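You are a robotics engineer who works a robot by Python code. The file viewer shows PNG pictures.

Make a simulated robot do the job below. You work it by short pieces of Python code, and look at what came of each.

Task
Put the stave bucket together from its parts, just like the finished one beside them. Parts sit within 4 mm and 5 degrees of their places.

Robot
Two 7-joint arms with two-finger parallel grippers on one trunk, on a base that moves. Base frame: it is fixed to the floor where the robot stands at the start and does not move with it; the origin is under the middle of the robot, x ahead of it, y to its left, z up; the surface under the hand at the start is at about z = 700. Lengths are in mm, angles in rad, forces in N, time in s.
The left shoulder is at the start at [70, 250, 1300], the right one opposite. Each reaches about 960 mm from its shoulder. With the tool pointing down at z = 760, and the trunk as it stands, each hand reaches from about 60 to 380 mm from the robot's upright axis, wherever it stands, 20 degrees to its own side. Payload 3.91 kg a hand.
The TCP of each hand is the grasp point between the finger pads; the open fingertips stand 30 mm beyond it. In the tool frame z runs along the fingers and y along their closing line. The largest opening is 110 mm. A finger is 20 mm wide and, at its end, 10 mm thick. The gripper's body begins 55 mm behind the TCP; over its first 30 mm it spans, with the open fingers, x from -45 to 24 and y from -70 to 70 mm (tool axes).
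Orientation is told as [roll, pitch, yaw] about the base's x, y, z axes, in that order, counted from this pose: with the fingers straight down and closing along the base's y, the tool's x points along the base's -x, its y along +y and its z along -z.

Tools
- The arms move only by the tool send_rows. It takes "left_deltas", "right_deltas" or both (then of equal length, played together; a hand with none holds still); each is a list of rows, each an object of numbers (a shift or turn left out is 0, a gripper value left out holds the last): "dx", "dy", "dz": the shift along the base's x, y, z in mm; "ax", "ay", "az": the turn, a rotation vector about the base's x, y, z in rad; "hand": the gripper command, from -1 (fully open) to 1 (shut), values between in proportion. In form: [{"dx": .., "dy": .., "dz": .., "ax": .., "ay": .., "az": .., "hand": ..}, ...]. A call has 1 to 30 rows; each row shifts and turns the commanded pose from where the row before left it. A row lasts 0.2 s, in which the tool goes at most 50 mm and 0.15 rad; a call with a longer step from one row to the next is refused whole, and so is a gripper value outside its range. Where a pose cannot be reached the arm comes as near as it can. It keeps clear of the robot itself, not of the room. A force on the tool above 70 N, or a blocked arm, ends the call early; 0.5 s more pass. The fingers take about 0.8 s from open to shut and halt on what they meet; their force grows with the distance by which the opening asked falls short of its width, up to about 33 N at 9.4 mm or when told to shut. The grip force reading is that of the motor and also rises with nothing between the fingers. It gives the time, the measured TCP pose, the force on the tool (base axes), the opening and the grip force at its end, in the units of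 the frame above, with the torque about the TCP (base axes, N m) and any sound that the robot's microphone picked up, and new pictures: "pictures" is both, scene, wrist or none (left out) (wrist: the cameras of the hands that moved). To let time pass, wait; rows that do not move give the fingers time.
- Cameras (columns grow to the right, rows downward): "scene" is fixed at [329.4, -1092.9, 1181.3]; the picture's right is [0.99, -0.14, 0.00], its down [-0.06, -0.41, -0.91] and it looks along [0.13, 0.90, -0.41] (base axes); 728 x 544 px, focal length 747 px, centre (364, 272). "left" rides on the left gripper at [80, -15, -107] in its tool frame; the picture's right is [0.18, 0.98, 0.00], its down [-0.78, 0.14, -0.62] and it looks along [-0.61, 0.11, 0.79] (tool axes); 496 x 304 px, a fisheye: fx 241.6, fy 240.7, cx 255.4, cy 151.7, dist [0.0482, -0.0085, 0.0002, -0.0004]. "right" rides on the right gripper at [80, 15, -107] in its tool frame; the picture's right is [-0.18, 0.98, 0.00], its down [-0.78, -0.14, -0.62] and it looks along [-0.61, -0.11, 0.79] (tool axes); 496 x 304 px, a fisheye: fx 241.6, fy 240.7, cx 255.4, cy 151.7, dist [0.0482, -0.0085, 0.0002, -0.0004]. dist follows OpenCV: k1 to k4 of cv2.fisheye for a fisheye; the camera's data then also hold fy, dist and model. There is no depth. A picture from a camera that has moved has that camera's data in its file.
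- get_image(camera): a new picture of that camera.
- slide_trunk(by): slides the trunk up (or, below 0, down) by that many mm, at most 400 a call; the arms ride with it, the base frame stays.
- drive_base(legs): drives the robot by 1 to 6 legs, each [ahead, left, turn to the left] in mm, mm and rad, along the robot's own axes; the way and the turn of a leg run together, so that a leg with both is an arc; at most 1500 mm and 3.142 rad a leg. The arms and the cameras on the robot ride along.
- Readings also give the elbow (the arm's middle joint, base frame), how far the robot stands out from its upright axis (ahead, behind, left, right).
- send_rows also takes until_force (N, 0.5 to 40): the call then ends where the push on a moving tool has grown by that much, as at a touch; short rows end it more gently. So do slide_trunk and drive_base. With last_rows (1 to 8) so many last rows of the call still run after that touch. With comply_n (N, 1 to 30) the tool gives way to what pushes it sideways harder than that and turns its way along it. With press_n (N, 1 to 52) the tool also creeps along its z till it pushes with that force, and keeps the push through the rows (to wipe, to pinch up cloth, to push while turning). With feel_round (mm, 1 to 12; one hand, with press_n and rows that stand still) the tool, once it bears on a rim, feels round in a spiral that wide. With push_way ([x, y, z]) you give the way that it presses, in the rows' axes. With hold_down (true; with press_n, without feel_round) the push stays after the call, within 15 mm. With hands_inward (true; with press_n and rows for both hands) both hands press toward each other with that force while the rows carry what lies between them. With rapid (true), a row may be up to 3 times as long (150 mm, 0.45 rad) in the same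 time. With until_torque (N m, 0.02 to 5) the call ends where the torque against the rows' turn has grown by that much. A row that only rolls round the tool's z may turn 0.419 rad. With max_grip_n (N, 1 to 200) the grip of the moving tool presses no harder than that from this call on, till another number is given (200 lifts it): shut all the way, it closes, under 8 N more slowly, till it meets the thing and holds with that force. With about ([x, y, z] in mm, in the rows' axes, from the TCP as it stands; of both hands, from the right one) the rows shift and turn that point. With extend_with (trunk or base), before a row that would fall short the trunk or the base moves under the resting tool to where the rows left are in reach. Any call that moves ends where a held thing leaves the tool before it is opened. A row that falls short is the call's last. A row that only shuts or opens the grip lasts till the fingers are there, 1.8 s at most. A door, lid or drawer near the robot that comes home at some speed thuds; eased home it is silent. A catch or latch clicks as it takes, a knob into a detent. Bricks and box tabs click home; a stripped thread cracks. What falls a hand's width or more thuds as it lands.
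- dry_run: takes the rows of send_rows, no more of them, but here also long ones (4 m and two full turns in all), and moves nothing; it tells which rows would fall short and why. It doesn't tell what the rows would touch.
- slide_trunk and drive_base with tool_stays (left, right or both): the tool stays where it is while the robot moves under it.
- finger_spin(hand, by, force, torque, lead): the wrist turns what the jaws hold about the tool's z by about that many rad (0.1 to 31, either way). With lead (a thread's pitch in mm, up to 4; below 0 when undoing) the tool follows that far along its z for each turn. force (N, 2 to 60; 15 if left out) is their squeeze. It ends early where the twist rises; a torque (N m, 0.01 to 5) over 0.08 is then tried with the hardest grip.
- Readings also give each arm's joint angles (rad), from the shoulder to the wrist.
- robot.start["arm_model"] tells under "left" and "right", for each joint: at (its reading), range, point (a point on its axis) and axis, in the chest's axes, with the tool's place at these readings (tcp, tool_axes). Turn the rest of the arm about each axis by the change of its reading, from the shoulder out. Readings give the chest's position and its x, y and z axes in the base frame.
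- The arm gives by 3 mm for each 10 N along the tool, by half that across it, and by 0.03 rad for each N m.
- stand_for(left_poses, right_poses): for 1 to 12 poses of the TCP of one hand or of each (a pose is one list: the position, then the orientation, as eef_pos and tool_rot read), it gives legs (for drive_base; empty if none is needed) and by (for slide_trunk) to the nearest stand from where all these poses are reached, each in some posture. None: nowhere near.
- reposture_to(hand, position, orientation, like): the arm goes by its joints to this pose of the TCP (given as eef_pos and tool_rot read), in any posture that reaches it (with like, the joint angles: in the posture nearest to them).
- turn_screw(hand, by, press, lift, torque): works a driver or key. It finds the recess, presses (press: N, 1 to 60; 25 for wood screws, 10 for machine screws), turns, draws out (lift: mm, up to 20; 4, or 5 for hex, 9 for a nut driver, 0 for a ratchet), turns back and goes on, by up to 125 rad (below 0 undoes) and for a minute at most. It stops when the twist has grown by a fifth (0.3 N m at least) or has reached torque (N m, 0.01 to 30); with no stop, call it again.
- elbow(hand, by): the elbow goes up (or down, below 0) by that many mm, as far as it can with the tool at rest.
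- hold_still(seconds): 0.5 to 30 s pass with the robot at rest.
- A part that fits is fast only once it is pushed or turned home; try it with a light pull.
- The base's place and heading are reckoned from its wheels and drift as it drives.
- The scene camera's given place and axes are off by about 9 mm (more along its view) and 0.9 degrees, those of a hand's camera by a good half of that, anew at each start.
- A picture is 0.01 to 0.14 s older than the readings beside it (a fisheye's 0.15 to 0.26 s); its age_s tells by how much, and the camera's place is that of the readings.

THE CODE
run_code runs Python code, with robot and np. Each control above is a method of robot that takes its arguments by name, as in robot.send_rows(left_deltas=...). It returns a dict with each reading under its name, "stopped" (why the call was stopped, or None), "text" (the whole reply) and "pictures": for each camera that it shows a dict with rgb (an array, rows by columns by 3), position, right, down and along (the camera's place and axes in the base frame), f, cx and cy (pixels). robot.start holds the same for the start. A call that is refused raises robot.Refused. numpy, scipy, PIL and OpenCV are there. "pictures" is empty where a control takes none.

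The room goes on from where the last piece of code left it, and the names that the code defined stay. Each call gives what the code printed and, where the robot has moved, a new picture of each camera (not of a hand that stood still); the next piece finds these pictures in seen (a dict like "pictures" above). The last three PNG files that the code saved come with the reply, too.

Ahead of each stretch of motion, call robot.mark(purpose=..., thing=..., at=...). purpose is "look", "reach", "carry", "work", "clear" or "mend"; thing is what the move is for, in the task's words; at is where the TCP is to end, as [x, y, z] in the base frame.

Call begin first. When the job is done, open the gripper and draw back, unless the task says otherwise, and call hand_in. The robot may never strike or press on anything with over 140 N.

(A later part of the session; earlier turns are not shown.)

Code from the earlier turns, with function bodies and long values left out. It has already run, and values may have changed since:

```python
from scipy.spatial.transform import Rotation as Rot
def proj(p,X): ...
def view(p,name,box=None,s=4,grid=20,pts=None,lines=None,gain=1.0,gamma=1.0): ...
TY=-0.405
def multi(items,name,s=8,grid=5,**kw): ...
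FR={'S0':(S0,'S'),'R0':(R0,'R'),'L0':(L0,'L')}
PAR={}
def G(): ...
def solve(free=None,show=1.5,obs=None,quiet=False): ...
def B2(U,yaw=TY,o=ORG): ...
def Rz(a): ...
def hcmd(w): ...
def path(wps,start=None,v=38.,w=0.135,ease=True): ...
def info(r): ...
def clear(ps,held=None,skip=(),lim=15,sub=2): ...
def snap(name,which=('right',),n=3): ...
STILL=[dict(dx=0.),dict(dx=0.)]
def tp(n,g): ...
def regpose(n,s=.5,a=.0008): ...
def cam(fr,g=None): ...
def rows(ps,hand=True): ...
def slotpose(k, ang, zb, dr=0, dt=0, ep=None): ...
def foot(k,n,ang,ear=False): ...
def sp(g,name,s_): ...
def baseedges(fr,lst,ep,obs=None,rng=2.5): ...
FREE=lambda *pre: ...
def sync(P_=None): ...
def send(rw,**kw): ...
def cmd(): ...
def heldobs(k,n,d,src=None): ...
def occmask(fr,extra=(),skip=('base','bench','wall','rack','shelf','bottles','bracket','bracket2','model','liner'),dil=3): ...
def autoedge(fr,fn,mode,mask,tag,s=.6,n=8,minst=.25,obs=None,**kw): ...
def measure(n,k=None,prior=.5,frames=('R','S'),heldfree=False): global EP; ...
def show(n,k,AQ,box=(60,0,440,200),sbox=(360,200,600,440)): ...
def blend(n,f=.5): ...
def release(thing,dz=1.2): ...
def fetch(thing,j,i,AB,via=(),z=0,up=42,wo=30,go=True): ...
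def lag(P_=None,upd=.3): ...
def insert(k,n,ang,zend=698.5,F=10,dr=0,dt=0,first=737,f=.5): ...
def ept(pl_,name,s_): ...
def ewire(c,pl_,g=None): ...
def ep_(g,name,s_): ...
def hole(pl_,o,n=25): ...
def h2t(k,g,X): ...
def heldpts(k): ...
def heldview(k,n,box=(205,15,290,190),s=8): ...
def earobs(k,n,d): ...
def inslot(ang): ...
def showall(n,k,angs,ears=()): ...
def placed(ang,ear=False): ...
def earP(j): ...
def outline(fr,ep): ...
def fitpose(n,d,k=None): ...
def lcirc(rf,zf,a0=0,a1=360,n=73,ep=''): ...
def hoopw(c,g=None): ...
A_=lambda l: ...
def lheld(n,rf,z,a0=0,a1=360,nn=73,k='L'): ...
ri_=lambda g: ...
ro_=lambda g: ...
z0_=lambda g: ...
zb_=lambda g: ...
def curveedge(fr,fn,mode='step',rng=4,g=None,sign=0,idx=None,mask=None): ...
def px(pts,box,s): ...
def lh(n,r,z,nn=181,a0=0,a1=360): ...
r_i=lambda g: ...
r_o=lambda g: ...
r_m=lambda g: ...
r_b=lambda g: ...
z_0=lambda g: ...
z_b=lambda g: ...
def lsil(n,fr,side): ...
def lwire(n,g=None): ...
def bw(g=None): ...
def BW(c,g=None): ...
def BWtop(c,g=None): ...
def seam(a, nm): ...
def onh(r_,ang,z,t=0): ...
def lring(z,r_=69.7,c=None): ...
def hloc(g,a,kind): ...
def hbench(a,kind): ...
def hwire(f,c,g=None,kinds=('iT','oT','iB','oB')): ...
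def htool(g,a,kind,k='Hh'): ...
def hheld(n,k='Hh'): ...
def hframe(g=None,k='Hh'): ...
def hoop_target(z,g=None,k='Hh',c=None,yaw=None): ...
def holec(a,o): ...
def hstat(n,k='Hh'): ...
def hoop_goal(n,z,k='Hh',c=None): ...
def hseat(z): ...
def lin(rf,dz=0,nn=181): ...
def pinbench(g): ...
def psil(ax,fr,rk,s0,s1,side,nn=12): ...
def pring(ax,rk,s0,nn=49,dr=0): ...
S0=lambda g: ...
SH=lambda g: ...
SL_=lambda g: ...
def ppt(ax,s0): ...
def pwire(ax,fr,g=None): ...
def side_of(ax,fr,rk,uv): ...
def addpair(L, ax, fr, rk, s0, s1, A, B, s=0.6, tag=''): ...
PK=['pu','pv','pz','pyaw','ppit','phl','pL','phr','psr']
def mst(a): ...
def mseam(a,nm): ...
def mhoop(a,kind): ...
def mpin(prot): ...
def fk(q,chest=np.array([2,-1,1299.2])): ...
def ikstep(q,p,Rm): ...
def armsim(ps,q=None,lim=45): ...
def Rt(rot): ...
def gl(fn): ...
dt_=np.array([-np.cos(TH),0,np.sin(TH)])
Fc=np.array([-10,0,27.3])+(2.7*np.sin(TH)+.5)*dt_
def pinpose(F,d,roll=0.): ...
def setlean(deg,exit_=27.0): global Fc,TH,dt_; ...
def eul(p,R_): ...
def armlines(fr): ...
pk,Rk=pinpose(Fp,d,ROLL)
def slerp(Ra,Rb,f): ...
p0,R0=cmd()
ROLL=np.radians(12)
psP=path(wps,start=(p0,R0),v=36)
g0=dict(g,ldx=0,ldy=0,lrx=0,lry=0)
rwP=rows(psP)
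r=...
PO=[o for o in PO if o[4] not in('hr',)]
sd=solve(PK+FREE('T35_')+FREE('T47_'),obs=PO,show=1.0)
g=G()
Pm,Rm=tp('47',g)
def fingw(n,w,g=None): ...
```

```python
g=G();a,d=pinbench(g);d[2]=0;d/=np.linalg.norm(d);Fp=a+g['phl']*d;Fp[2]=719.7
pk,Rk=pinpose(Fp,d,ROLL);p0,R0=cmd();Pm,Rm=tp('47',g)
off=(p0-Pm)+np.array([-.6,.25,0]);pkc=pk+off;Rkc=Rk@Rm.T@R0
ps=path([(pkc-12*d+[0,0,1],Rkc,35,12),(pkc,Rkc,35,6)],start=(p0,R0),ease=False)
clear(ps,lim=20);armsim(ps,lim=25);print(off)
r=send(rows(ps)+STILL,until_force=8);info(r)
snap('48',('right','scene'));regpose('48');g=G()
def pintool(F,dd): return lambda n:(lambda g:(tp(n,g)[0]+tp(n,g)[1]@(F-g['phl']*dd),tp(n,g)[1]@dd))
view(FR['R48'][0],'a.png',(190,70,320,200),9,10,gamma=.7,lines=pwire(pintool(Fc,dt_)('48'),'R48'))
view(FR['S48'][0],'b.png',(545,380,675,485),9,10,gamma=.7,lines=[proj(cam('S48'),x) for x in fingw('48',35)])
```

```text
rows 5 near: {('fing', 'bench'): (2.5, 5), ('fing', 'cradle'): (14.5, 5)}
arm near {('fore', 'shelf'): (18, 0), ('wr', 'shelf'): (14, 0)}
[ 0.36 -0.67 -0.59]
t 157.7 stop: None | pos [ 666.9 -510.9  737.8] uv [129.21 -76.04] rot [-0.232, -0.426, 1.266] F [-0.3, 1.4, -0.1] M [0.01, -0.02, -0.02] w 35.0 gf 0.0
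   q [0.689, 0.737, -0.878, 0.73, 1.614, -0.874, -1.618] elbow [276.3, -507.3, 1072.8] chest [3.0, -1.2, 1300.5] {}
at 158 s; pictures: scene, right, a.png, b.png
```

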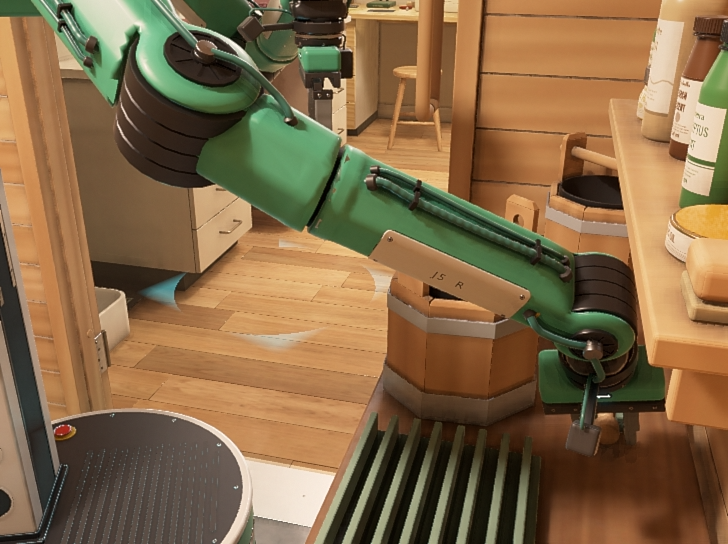

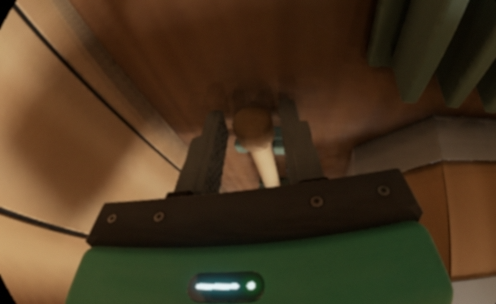

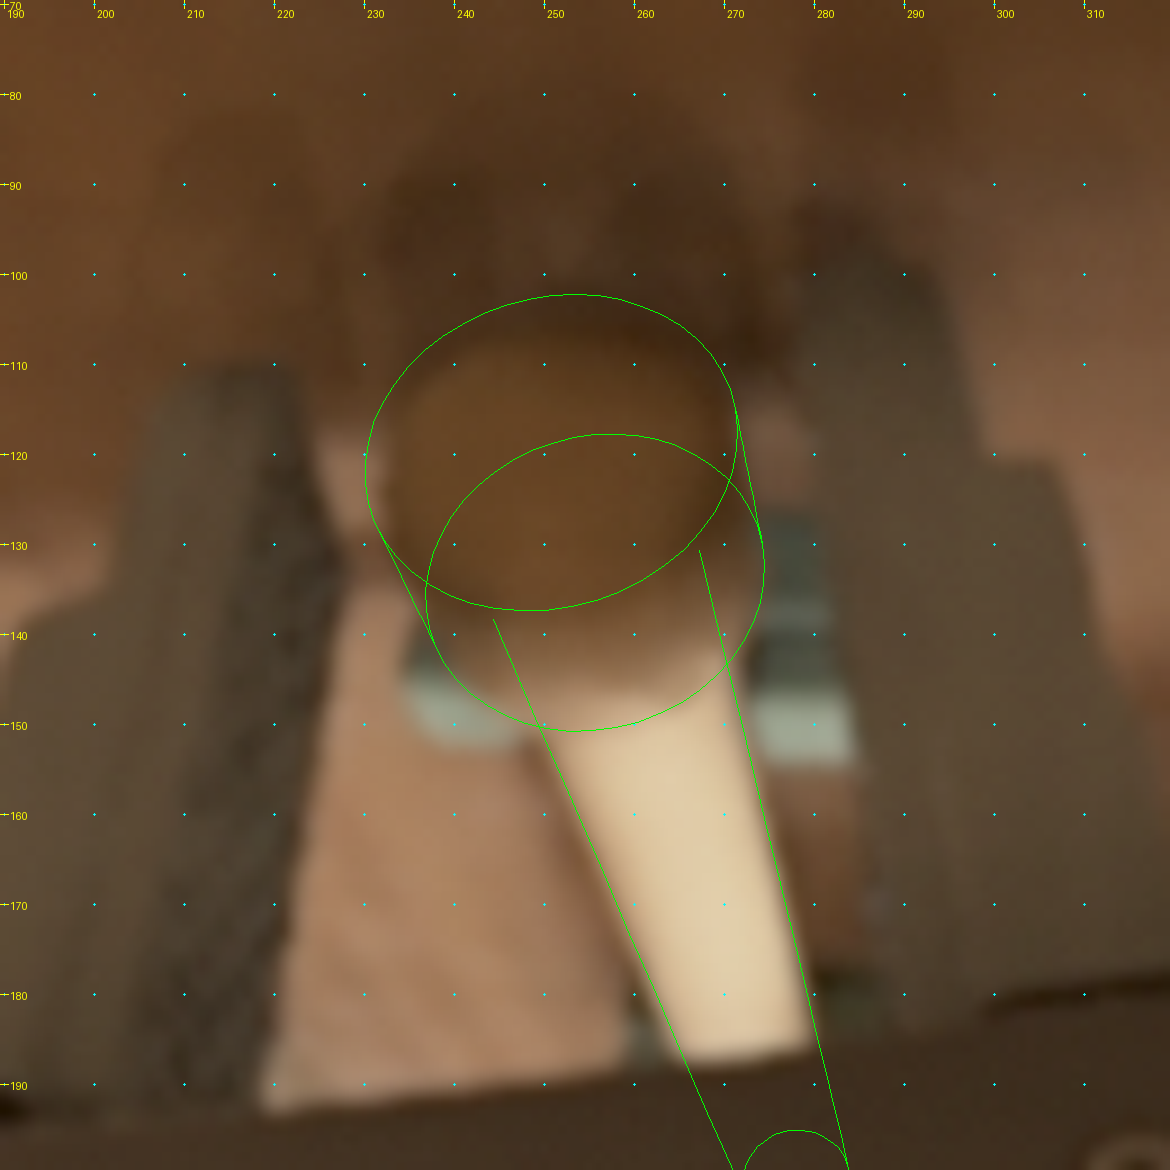

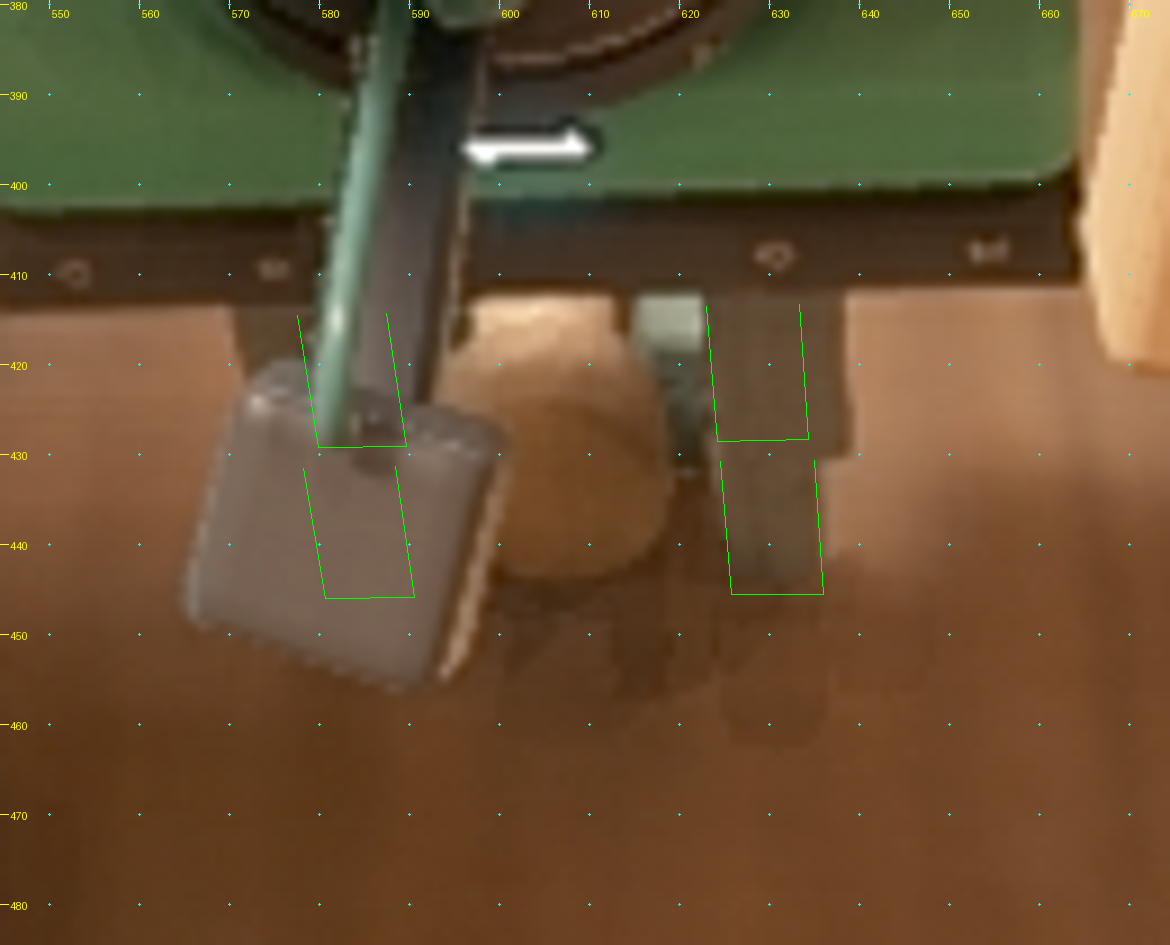

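```python
r=send([dict(hand=hcmd(26)),dict(hand=1.0),dict(dx=0.),dict(dx=0.)]);info(r)
snap('49',('right','scene'));regpose('49');g=G()
view(FR['R49'][0],'a.png',(190,70,320,200),8,10,gamma=.7,lines=pwire(pintool(Fc,dt_)('49'),'R49'))
e_=np.array([0,1.,0]);n_=np.cross(dt_,e_)
heldP=np.array([Fc+s_*dt_+(8.2 if s_>0 else 13)*(np.cos(t)*e_+np.sin(t)*n_) for s_ in np.r_[-18,-9,0,np.linspace(1,185,30)] for t in np.arange(8)*np.pi/4])
def dirb(deg): return Rz(TY)@np.array([np.cos(np.radians(deg)),np.sin(np.radians(deg)),0])
h1=holec(225,1)(g);h2=holec(45,1)(g);dI=(h2-h1)/np.linalg.norm(h2-h1)
p0,R0=cmd()
KP=[(Fp+[0,0,9]-2*d,d,15,9),(B2([130,-72,738]),dirb(90),20,18),(B2([100,-140,758]),dirb(87),20,34),(B2([45,-220,810]),dirb(78),13,36),(B2([-70,-245,872]),dirb(62),4,36),(B2([-190,-215,888.5]),dirb(51),0,36),(h1-dI*(185+14),dI,0,20)]
wps=[(*pinpose(F,dd,np.radians(ro)),None,v_) for F,dd,ro,v_ in KP]
psC=path(wps,start=(p0,R0))
psC=[(p,R_,25) for p,R_,_ in psC]
clear(psC[2:],held=heldP,lim=25,sub=4);Q=armsim(psC,lim=30)
print(np.round(Q[-1],2),[fk(q)[2][3].round(0).tolist() for q in Q[::4]],fk(Q[-1])[2][3])
rwC=rows(psC,hand=False)
print(robot.dry_run(right_deltas=rwC+[dict(dx=float(dI[0]*50),dy=float(dI[1]*50))]*4)['text'][:600])
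```

```text
t 159.1 stop: None | pos [ 666.7 -511.2  737.5] uv [129.15 -76.39] rot [-0.231, -0.426, 1.266] F [0.0, -0.1, 0.5] M [0.0, -0.04, -0.02] w 23.9 gf 33.0
   q [0.689, 0.735, -0.876, 0.724, 1.618, -0.878, -1.621] elbow [276.3, -507.3, 1072.8] chest [3.0, -1.2, 1300.5] {}
rows 16 near: {('fing', 'bench'): (16.8, 1), ('held', 'bench'): (21.9, 1), ('held', 'cradle'): (1.5, 1), ('held', 'cradle2'): (1.5, 1), ('fing', 'rack'): (17.7, 4), ('held', 's315'): (23.7, 9), ('held', 's225ear'): (11.9, 16)}
arm near {('fore', 'shelf'): (19, 1), ('wr', 'shelf'): (15, 2)}
[-0.56  2.05 -0.76  2.23  2.22  0.32 -0.78] [[277.0, -506.0, 1071.0], [204.0, -566.0, 1092.0], [122.0, -629.0, 1179.0], [81.0, -648.0, 1341.0], [139.0, -620.0, 1435.0]] [ 174.48 -610.02 1438.9 ]
every row is in reach
at 159 s; pictures: scene, right, a.png
```

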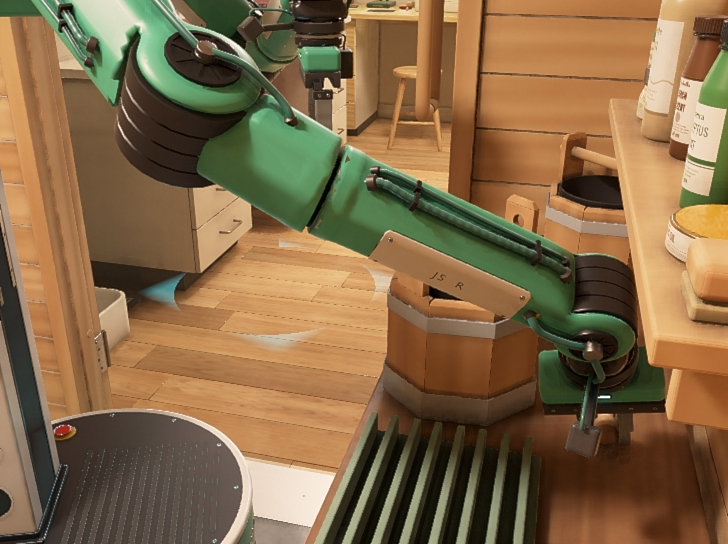

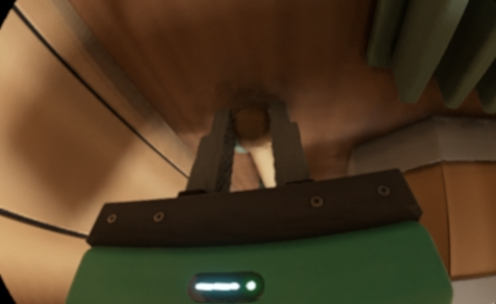

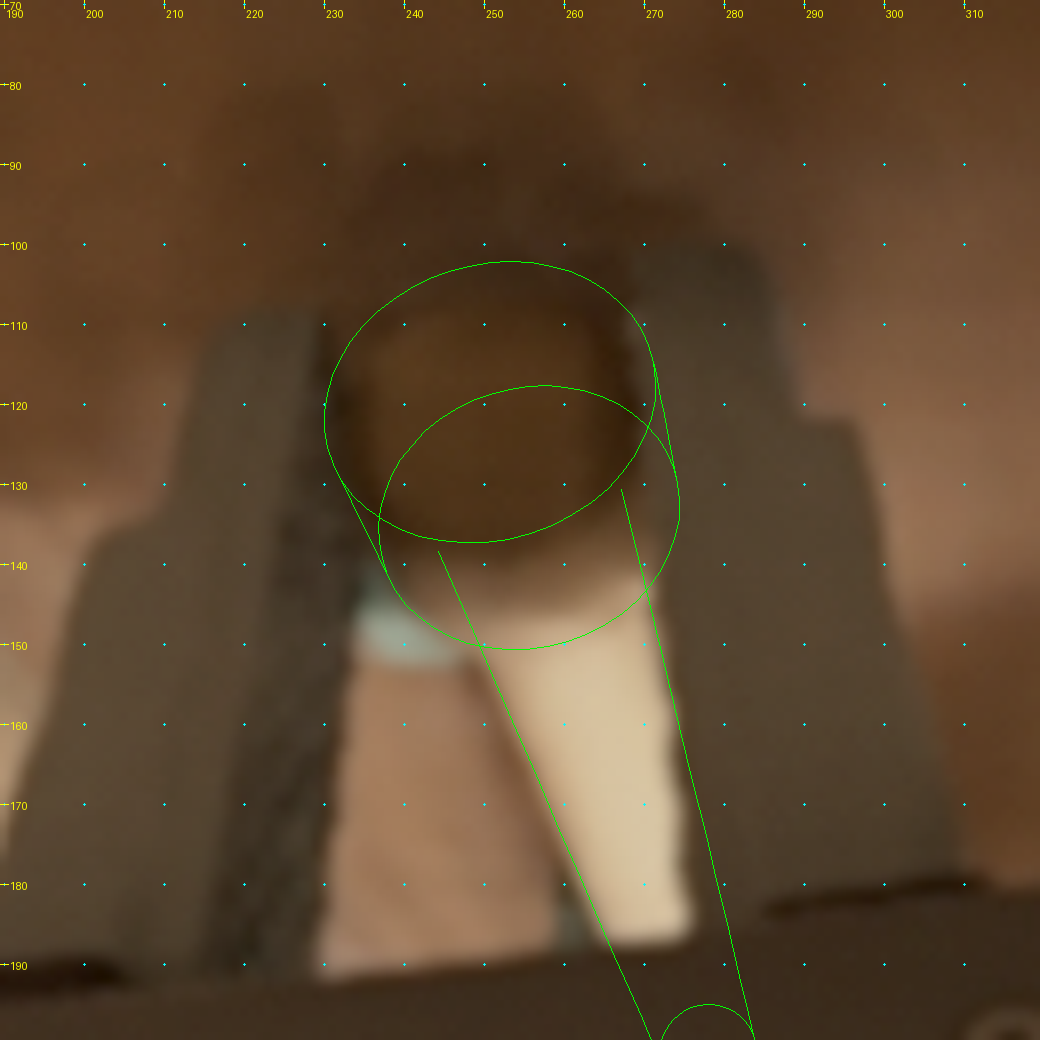

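```python
def carryplan(r4,r5,r6):
    KP=[(Fp+[0,0,10]-2*d,d,15,9),(B2([130,-72,739]),dirb(90),20,18),(B2([100,-140,758]),dirb(87),20,34),(B2([45,-220,810]),dirb(78),r4,36),(B2([-70,-245,872]),dirb(62),r5,36),(B2([-190,-215,888.5]),dirb(51),r6,36),(h1-dI*(185+14),dI,r6,20)]
    ps=path([(*pinpose(F,dd,np.radians(ro)),None,v_) for F,dd,ro,v_ in KP],start=(p0,R0))
    ins=[(ps[-1][0]+dI*s_,ps[-1][1],25) for s_ in np.linspace(20,199,10)]
    return [(p,R_,25) for p,R_,_ in ps],ins
for rr in((20,20,20),(16,12,12),(13,4,0),(8,-8,-15),(5,-15,-30)):
    ps,ins=carryplan(*rr);Q=np.array(armsim(ps+ins,lim=12));E_=np.array([fk(q)[2][3] for q in Q]);n=len(ps)
    print(rr,n,'joint path',np.abs(np.diff(Q[:n],axis=0)).sum(0).round(1).tolist(),'ins',np.abs(np.diff(Q[n-1:],axis=0)).sum(0).round(1).tolist())
    print('   q',Q[n-1].round(2).tolist(),Q[-1].round(2).tolist(),'elbow',E_[n-1].round(0),E_[-1].round(0),E_.min(0).round(0))
```

```text
arm near {}
(20, 20, 20) 19 joint path [1.2, 1.1, 1.1, 1.6, 2.0, 1.1, 2.7] ins [0.2, 0.4, 0.3, 0.2, 0.5, 0.3, 0.3]
   q [0.67, 1.79, -1.75, 2.35, -0.09, -0.66, 1.05] [0.84, 1.35, -1.5, 2.18, 0.44, -0.98, 0.7] elbow [  24. -644. 1351.] [ 151. -635. 1228.] [  19. -650. 1071.]
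arm near {}
(16, 12, 12) 19 joint path [1.4, 1.1, 1.1, 1.6, 1.8, 1.0, 2.5] ins [0.1, 0.4, 0.3, 0.2, 0.5, 0.4, 0.2]
   q [0.77, 1.83, -1.78, 2.31, 0.18, -0.48, 0.86] [0.89, 1.38, -1.51, 2.14, 0.64, -0.85, 0.62] elbow [   9. -641. 1357.] [ 144. -639. 1240.] [   8. -650. 1071.]
arm near {}
(13, 4, 0) 19 joint path [1.3, 1.3, 0.5, 1.5, 0.8, 1.2, 1.0] ins [0.5, 0.3, 0.7, 0.2, 0.5, 0.1, 0.2]
   q [-0.56, 2.05, -0.76, 2.23, 2.22, 0.32, -0.78] [-1.02, 2.4, -0.08, 2.06, 2.7, 0.28, -0.73] elbow [ 175. -610. 1439.] [ 332. -520. 1437.] [  81. -650. 1071.]
arm near {}
(8, -8, -15) 19 joint path [0.7, 1.1, 0.5, 1.4, 1.1, 0.9, 0.6] ins [1.1, 0.2, 1.2, 0.2, 0.3, 0.1, 0.6]
   q [0.05, 1.87, -1.12, 2.09, 2.6, -0.22, -1.18] [-1.02, 2.09, 0.11, 1.94, 2.45, -0.14, -0.6] elbow [  73. -637. 1400.] [ 251. -596. 1386.] [  68. -650. 1071.]
arm near {}
(5, -15, -30) 19 joint path [0.7, 1.1, 0.4, 1.2, 1.2, 0.7, 0.6] ins [0.4, 0.5, 0.5, 0.1, 0.9, 0.4, 1.0]
   q [0.06, 1.81, -1.1, 1.93, 2.81, -0.55, -1.29] [0.16, 1.3, -0.59, 1.78, 1.87, -0.89, -0.3] elbow [  75. -642. 1377.] [ 105. -632. 1185.] [  75. -650. 1071.]
at 159 s; pictures: none, as the robot has not moved
```

```python
RINS=16
psC,ins=carryplan(18,16,RINS)
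clear(psC[2:],held=heldP,lim=25,sub=4);Q=np.array(armsim(psC+ins,lim=30))
print(np.abs(np.diff(Q,axis=0)).max(1).round(2).tolist())
print(Q[:,5].round(2).tolist())
clear(ins,lim=25)
rwC=rows(psC,hand=False)
print(robot.dry_run(right_deltas=rwC+[dict(dx=float(dI[0]*50),dy=float(dI[1]*50))]*4)['text'][:600])
```

```text
rows 16 near: {('fing', 'bench'): (17.1, 1), ('held', 'bench'): (22.1, 1), ('held', 'cradle'): (1.7, 1), ('held', 'cradle2'): (1.7, 1), ('fing', 'rack'): (17.6, 4), ('held', 's315'): (23.2, 9), ('held', 's225ear'): (11.9, 16)}
arm near {('fore', 'shelf'): (18, 1), ('wr', 'shelf'): (14, 2)}
[0.04, 0.09, 0.1, 0.07, 0.07, 0.1, 0.09, 0.1, 0.16, 0.21, 0.29, 0.48, 0.48, 0.28, 0.19, 0.11, 0.07, 0.03, 0.07, 0.07, 0.06, 0.06, 0.05, 0.05, 0.05, 0.05, 0.05, 0.05]
[-0.88, -0.86, -0.8, -0.72, -0.71, -0.69, -0.65, -0.61, -0.56, -0.46, -0.34, -0.24, -0.17, -0.22, -0.3, -0.38, -0.46, -0.53, -0.56, -0.6, -0.64, -0.68, -0.72, -0.76, -0.79, -0.83, -0.86, -0.89, -0.91]
rows 9 near: {('fing', 's225ear'): (-1.4, 9)}
every row is in reach
at 159 s; pictures: scene
```

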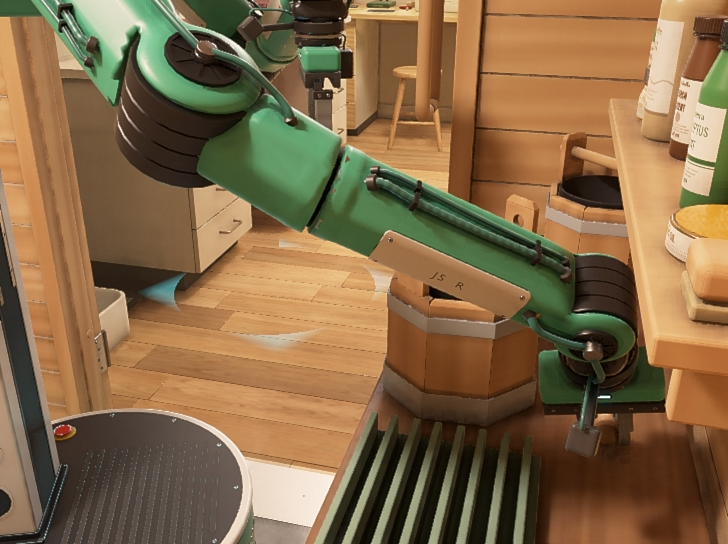

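```python
for rr in((28,28,20),(30,34,24),(26,30,28)):
    psC,ins=carryplan(*rr)
    clear(psC[2:],held=heldP,lim=25,sub=4);Q=np.array(armsim(psC+ins,lim=30))
    print(rr,np.abs(np.diff(Q,axis=0)).max(1).round(2).tolist(),Q[:,5].max().round(2),Q[len(psC)-1].round(2).tolist(),fk(Q[len(psC)-1])[2][3])
    clear(ins,lim=25)
```

```text
rows 16 near: {('fing', 'bench'): (17.1, 1), ('held', 'bench'): (22.0, 1), ('held', 'cradle'): (1.6, 1), ('held', 'cradle2'): (1.6, 1), ('fing', 'rack'): (17.6, 4), ('held', 's315'): (23.2, 9), ('held', 's225ear'): (11.9, 16)}
arm near {('fore', 'shelf'): (18, 1), ('wr', 'shelf'): (14, 2)}
(28, 28, 20) [0.04, 0.09, 0.1, 0.07, 0.07, 0.13, 0.12, 0.13, 0.4, 0.69, 0.74, 0.33, 0.11, 0.09, 0.09, 0.07, 0.07, 0.04, 0.1, 0.1, 0.09, 0.08, 0.07, 0.07, 0.06, 0.06, 0.06, 0.06] -0.19 [0.15, 1.8, -1.31, 2.35, -0.2, -0.67, 1.24] [  64.42 -643.7  1370.15]
rows 9 near: {('fing', 's225ear'): (-1.4, 9)}
rows 16 near: {('fing', 'bench'): (17.1, 1), ('held', 'bench'): (22.0, 1), ('held', 'cradle'): (1.6, 1), ('held', 'cradle2'): (1.6, 1), ('fing', 'rack'): (17.6, 4), ('held', 's315'): (23.2, 9), ('held', 's225ear'): (11.9, 16)}
arm near {('fore', 'shelf'): (18, 1), ('wr', 'shelf'): (14, 2)}
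(30, 34, 24) [0.04, 0.09, 0.1, 0.07, 0.07, 0.14, 0.13, 0.15, 0.58, 0.83, 0.83, 0.23, 0.1, 0.09, 0.09, 0.07, 0.07, 0.03, 0.1, 0.1, 0.11, 0.12, 0.13, 0.13, 0.11, 0.09, 0.07, 0.07] -0.19 [-0.33, 1.83, -0.92, 2.37, -0.33, -0.81, 1.41] [ 109.37 -640.73 1375.73]
rows 9 near: {('fing', 's225ear'): (-1.4, 9)}
rows 16 near: {('fing', 'bench'): (17.1, 1), ('held', 'bench'): (22.1, 1), ('held', 'cradle'): (1.7, 1), ('held', 'cradle2'): (1.7, 1), ('fing', 'rack'): (17.6, 4), ('held', 's315'): (23.1, 9), ('held', 's225ear'): (11.9, 16)}
arm near {('fore', 'shelf'): (18, 1), ('wr', 'shelf'): (14, 2)}
(26, 30, 28) [0.04, 0.09, 0.1, 0.07, 0.07, 0.13, 0.11, 0.12, 0.38, 0.75, 0.8, 0.33, 0.11, 0.11, 0.11, 0.1, 0.07, 0.04, 0.09, 0.08, 0.08, 0.07, 0.07, 0.06, 0.06, 0.05, 0.05, 0.05] -0.19 [0.1, 1.74, -1.3, 2.38, -0.3, -0.88, 1.23] [  70.54 -646.99 1349.09]
rows 9 near: {('fing', 's225ear'): (-1.4, 9)}
at 159 s; pictures: none, as the robot has not moved
```

```python
for rr in((8,0,14),(10,6,16),(4,-6,8),(13,4,0),(10,-4,-6),(12,10,20)):
    psC,ins=carryplan(*rr)
    Q=np.array(armsim(psC+ins,lim=14))
    print(rr,np.abs(np.diff(Q,axis=0)).max(1).round(2).tolist(),Q[:,5].max().round(2),Q[len(psC)-1].round(2).tolist(),Q[-1].round(2).tolist(),fk(Q[len(psC)-1])[2][3])
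```

```text
arm near {}
(8, 0, 14) [0.05, 0.09, 0.1, 0.07, 0.07, 0.08, 0.08, 0.08, 0.13, 0.12, 0.12, 0.11, 0.24, 0.55, 0.27, 0.15, 0.07, 0.03, 0.07, 0.07, 0.06, 0.06, 0.05, 0.05, 0.05, 0.04, 0.04, 0.04] 0.77 [-0.91, 2.2, -0.6, 2.32, 2.47, 0.77, -0.98] [-1.08, 2.56, -0.1, 2.15, 2.98, 0.6, -0.95] [ 259.04 -579.01 1426.23]
arm near {}
(10, 6, 16) [0.05, 0.09, 0.1, 0.07, 0.07, 0.08, 0.08, 0.08, 0.14, 0.13, 0.12, 0.13, 0.73, 0.7, 0.36, 0.17, 0.07, 0.03, 0.07, 0.07, 0.06, 0.05, 0.05, 0.05, 0.05, 0.05, 0.05, 0.05] -0.08 [0.78, 1.82, -1.82, 2.33, 0.05, -0.56, 0.94] [0.92, 1.37, -1.57, 2.16, 0.53, -0.91, 0.68] [  10.82 -642.21 1351.54]
arm near {}
(4, -6, 8) [0.05, 0.09, 0.1, 0.07, 0.07, 0.08, 0.07, 0.07, 0.12, 0.12, 0.12, 0.13, 0.23, 0.26, 0.37, 0.19, 0.08, 0.03, 0.08, 0.08, 0.07, 0.07, 0.06, 0.05, 0.05, 0.04, 0.04, 0.04] 0.57 [-0.75, 2.13, -0.67, 2.29, 2.4, 0.57, -0.95] [-1.05, 2.49, -0.09, 2.12, 2.9, 0.46, -0.91] [ 218.39 -595.35 1436.29]
arm near {}
(13, 4, 0) [0.04, 0.09, 0.1, 0.07, 0.07, 0.09, 0.09, 0.09, 0.12, 0.12, 0.11, 0.11, 0.12, 0.12, 0.15, 0.18, 0.13, 0.05, 0.1, 0.09, 0.09, 0.08, 0.07, 0.06, 0.05, 0.05, 0.04, 0.04] 0.33 [-0.56, 2.05, -0.76, 2.23, 2.22, 0.32, -0.78] [-1.02, 2.4, -0.08, 2.06, 2.7, 0.28, -0.73] [ 174.51 -610.01 1438.91]
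arm near {}
(10, -4, -6) [0.04, 0.09, 0.1, 0.07, 0.07, 0.08, 0.08, 0.08, 0.1, 0.11, 0.12, 0.15, 0.13, 0.12, 0.11, 0.09, 0.11, 0.06, 0.17, 0.15, 0.13, 0.11, 0.09, 0.08, 0.07, 0.06, 0.05, 0.05] 0.13 [-0.18, 1.93, -0.98, 2.17, 2.38, 0.04, -0.99] [-1.0, 2.27, -0.02, 2.02, 2.73, 0.11, -0.83] [ 103.11 -630.17 1419.22]
arm near {}
(12, 10, 20) [0.05, 0.09, 0.1, 0.07, 0.07, 0.09, 0.09, 0.09, 0.14, 0.14, 0.14, 0.19, 0.87, 0.49, 0.29, 0.14, 0.07, 0.04, 0.07, 0.07, 0.06, 0.06, 0.05, 0.05, 0.05, 0.05, 0.05, 0.05] -0.19 [0.78, 1.8, -1.85, 2.35, -0.06, -0.65, 1.0] [0.94, 1.35, -1.61, 2.18, 0.44, -0.97, 0.73] [  16.01 -643.65 1346.07]
at 159 s; pictures: none, as the robot has not moved
```

```python
RINS=-3
psC,ins=carryplan(11,0,RINS)
clear(psC[2:],held=heldP,lim=25,sub=4);Q=np.array(armsim(psC+ins,lim=30))
print(np.abs(np.diff(Q,axis=0)).max(1).round(2).tolist(),Q[len(psC)-1].round(2).tolist(),Q[-1].round(2).tolist())
rwC=rows(psC,hand=False)
dr=robot.dry_run(right_deltas=rwC+[dict(dx=float(dI[0]*25),dy=float(dI[1]*25))]*8);print({k:v for k,v in dr.items() if k!='pictures'})
```

```text
rows 16 near: {('fing', 'bench'): (17.1, 1), ('held', 'bench'): (22.0, 1), ('held', 'cradle'): (1.6, 1), ('held', 'cradle2'): (1.6, 1), ('fing', 'rack'): (17.7, 4), ('held', 's315'): (23.9, 9), ('held', 's225ear'): (11.9, 16)}
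arm near {('fore', 'shelf'): (18, 1), ('wr', 'shelf'): (14, 2)}
[0.04, 0.09, 0.1, 0.07, 0.07, 0.08, 0.08, 0.08, 0.11, 0.11, 0.11, 0.13, 0.12, 0.12, 0.12, 0.11, 0.16, 0.07, 0.14, 0.12, 0.11, 0.09, 0.08, 0.07, 0.06, 0.05, 0.05, 0.04] [-0.34, 1.97, -0.88, 2.2, 2.29, 0.16, -0.89] [-1.01, 2.33, -0.05, 2.04, 2.74, 0.19, -0.82]
{'stopped': None, 'text': 'every row is in reach', 'every row is in reach': ''}
at 159 s; pictures: scene
```

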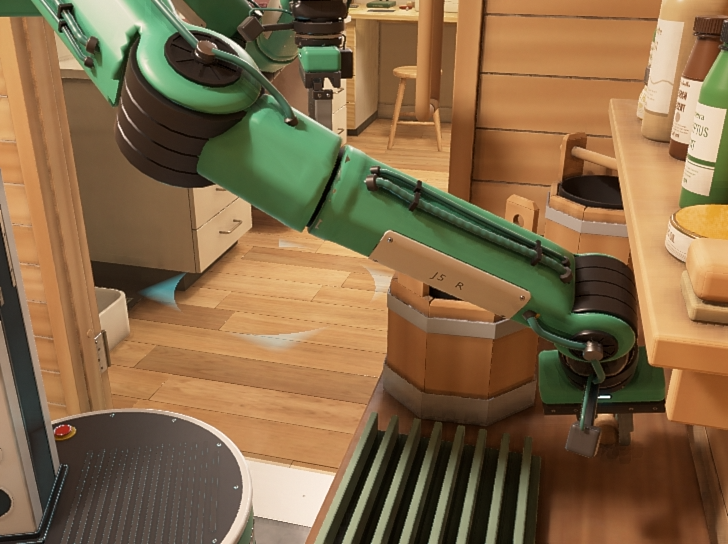

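```python
pEnd=pinpose(h1,dI,np.radians(RINS))[0]
robot.mark(purpose='carry',thing='handle pin',at=[float(x) for x in pEnd])
r=send(rwC[:4]);info(r)
snap('50',('right','scene'));regpose('50');g=G()
view(FR['R50'][0],'a.png',(190,70,320,200),8,10,gamma=.7,lines=pwire(pintool(Fc,dt_)('50'),'R50'))
```

```text
t 160.4 stop: None | pos [ 625.6 -550.8  767.8] uv [ 106.98 -128.98] rot [-0.377, -0.415, 1.295] F [0.8, -0.1, -0.1] M [-0.01, 0.02, 0.0] w 23.9 gf 32.8
   q [0.534, 0.948, -0.857, 1.026, 1.651, -0.7, -1.548] elbow [204.7, -566.4, 1094.4] chest [3.0, -1.3, 1300.0] {}
at 160 s; pictures: scene, right, a.png
```

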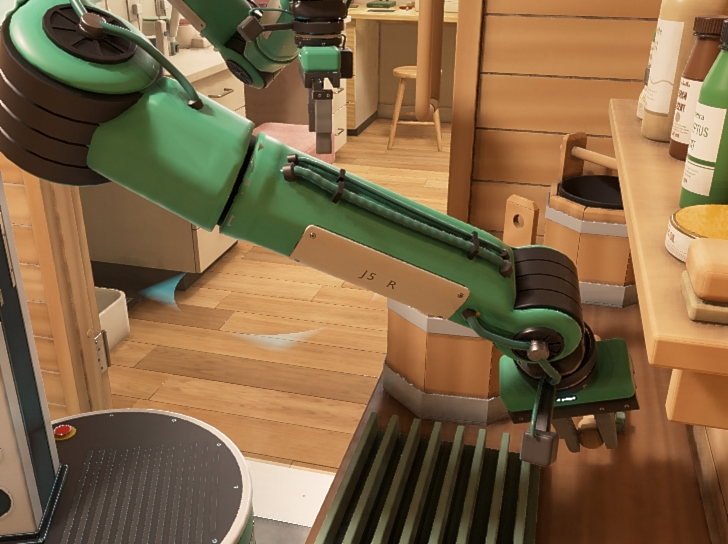

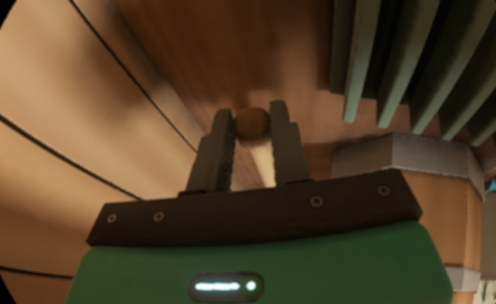

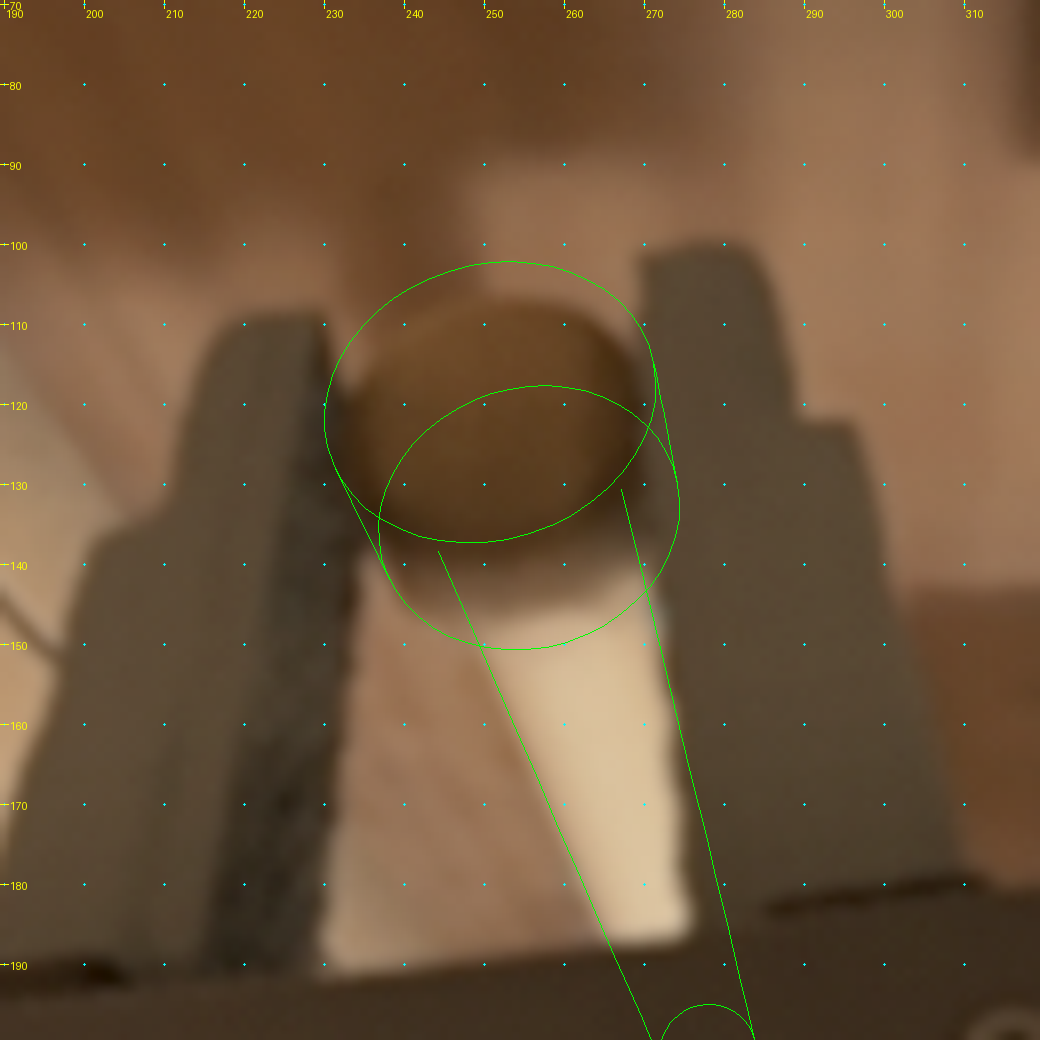

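```python
r=send(rwC[4:]+STILL+STILL[:1]);info(r)
snap('51',('right','scene','left'));regpose('51');g=G()
ax=pintool(Fc,dt_)('51')
view(FR['R51'][0],'a.png',(130,40,400,200),5.5,10,gamma=.7,lines=pwire(ax,'R51')+BWtop(cam('R51')))
view(FR['S51'][0],'b.png',(190,170,560,370),4.2,20,gamma=.8,lines=pwire(ax,'S51')+[proj(cam('S51'),x) for x in fingw('51',24)])
view(FR['L51'][0],'c.png',(0,0,200,220),5,20,gamma=.7,lines=pwire(ax,'L51'))
```

```text
t 163.9 stop: None | pos [ 285.2 -489.2  908.1] uv [-230.16 -206.49] rot [0.059, -0.434, 0.431] F [-0.2, -0.3, 0.1] M [-0.02, 0.01, 0.01] w 23.9 gf 33.2
   q [-0.382, 1.984, -0.855, 2.203, 2.236, 0.18, -0.829] elbow [137.8, -622.3, 1429.8] chest [2.1, -1.0, 1299.6] {}
at 164 s; pictures: scene, right, a.png, b.png, c.png
```

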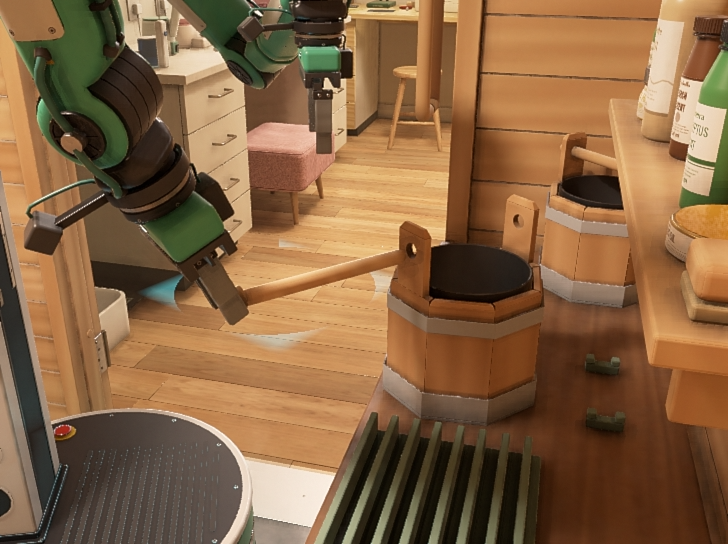

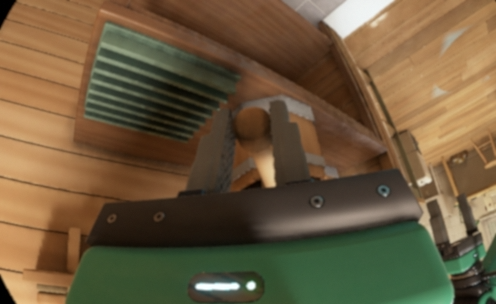

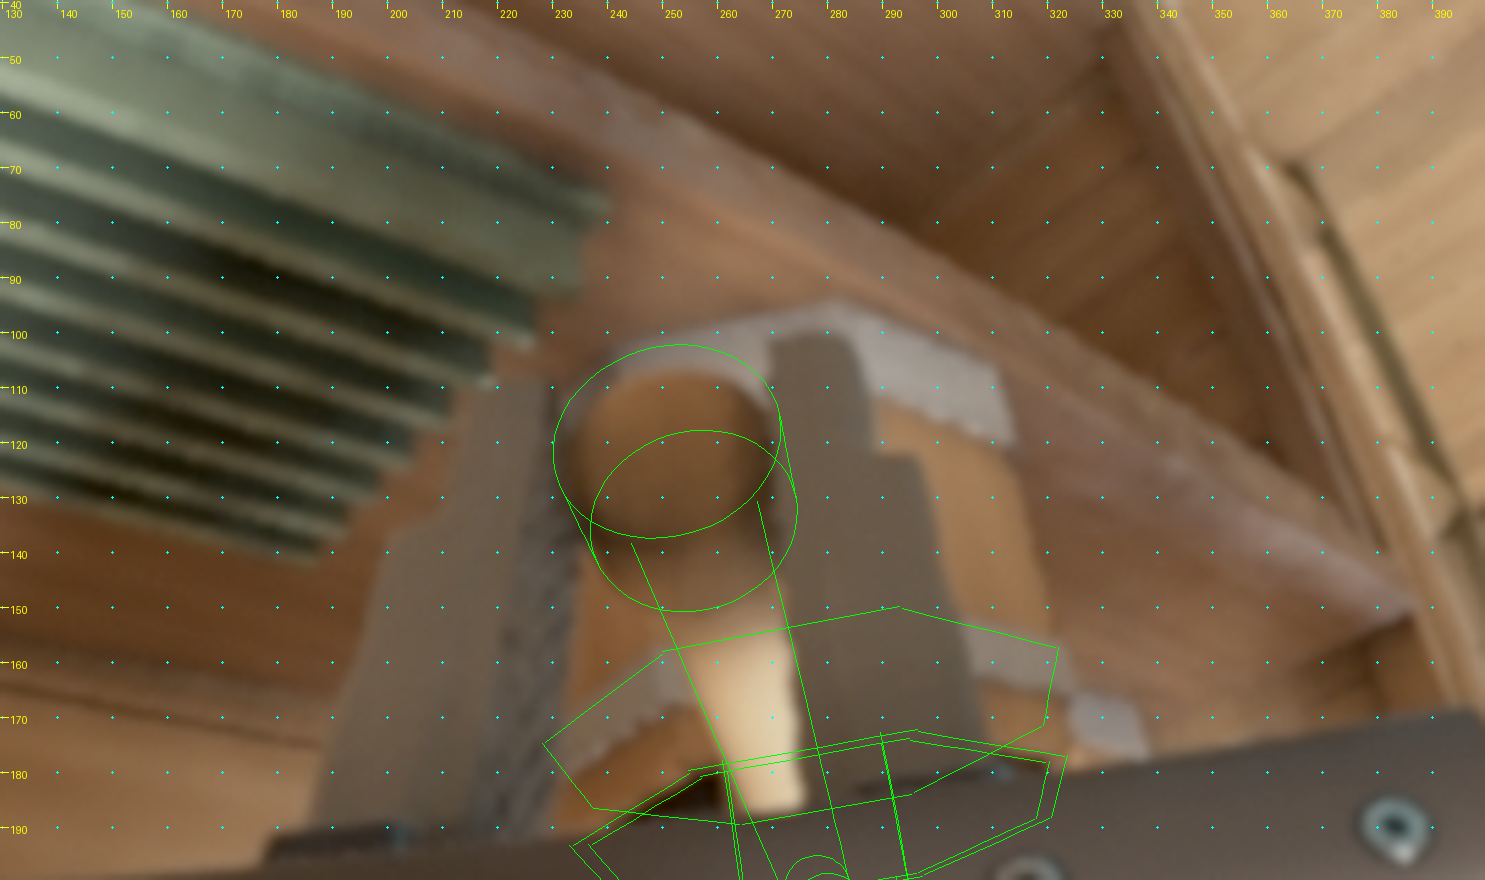

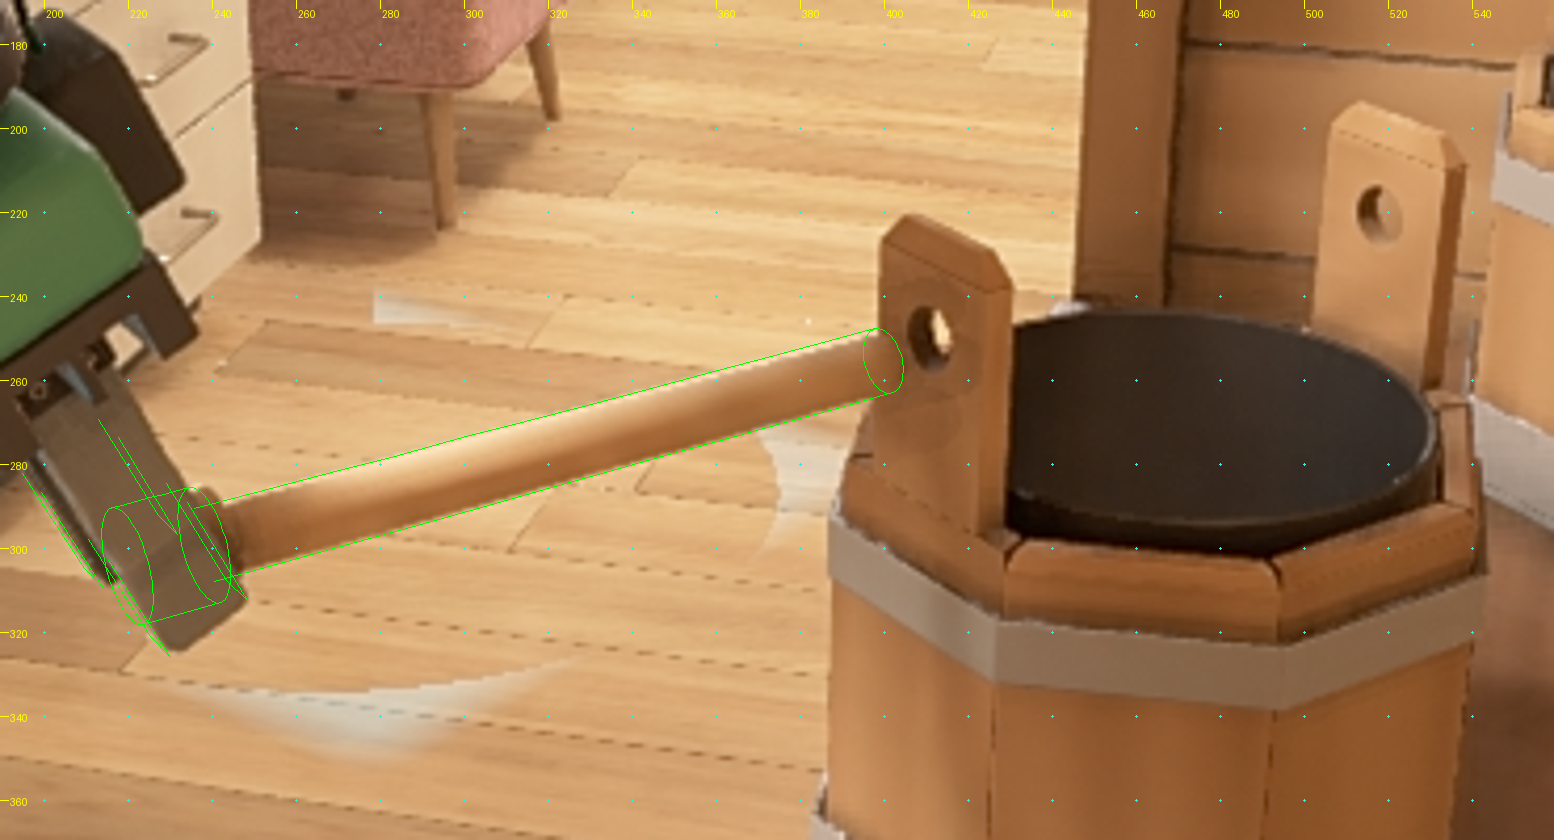

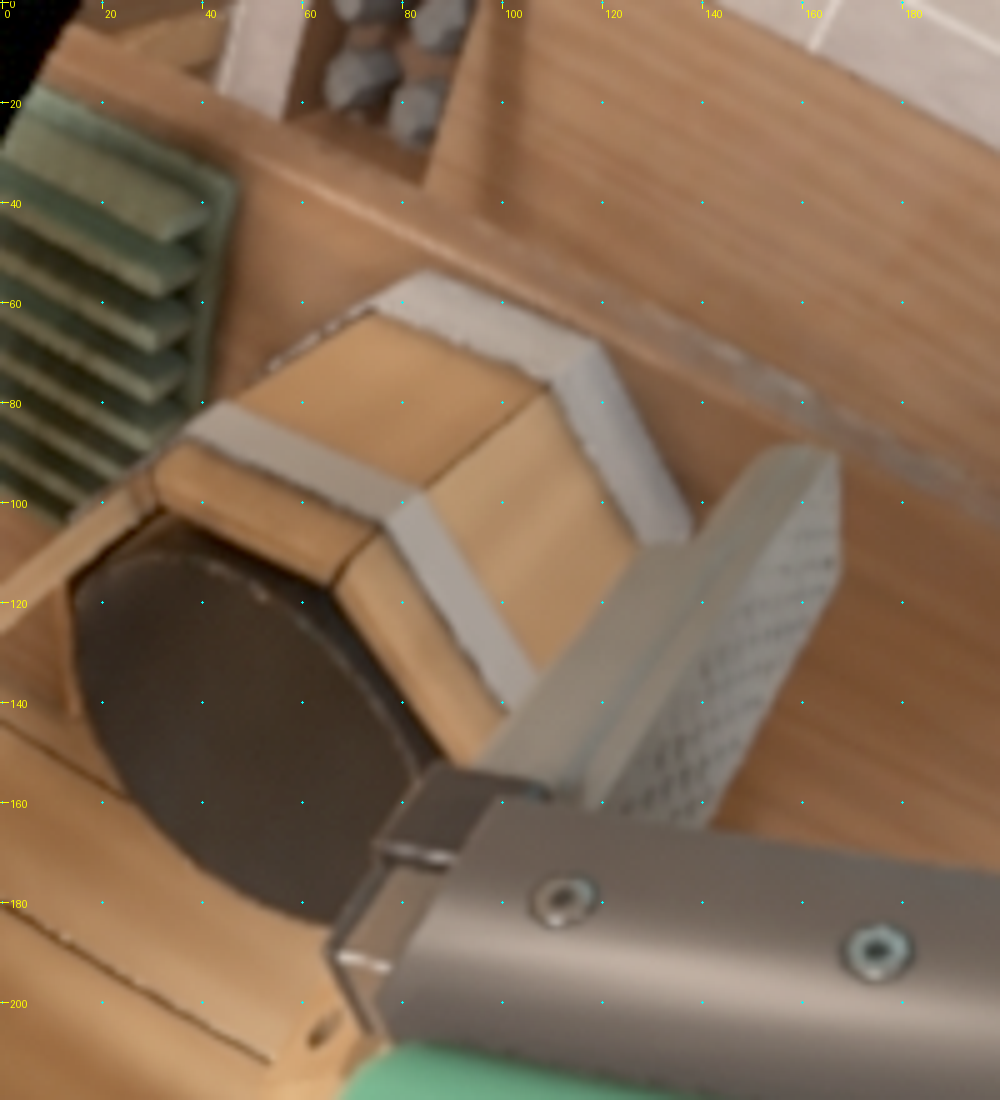

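```python
multi([(FR['S51'][0],(370,215,440,285),dict(gamma=.8)),(FR['S51'][0],(480,185,550,255),dict(gamma=.9))],'a.png',s=11,grid=10)
view(FR['S51'][0],'b.png',(185,255,285,335),13,10,gamma=.6)
view(FR['R51'][0],'c.png',(215,85,345,195),11,10,gamma=.7)
```

```text
at 164 s; pictures: a.png, b.png, c.png
```

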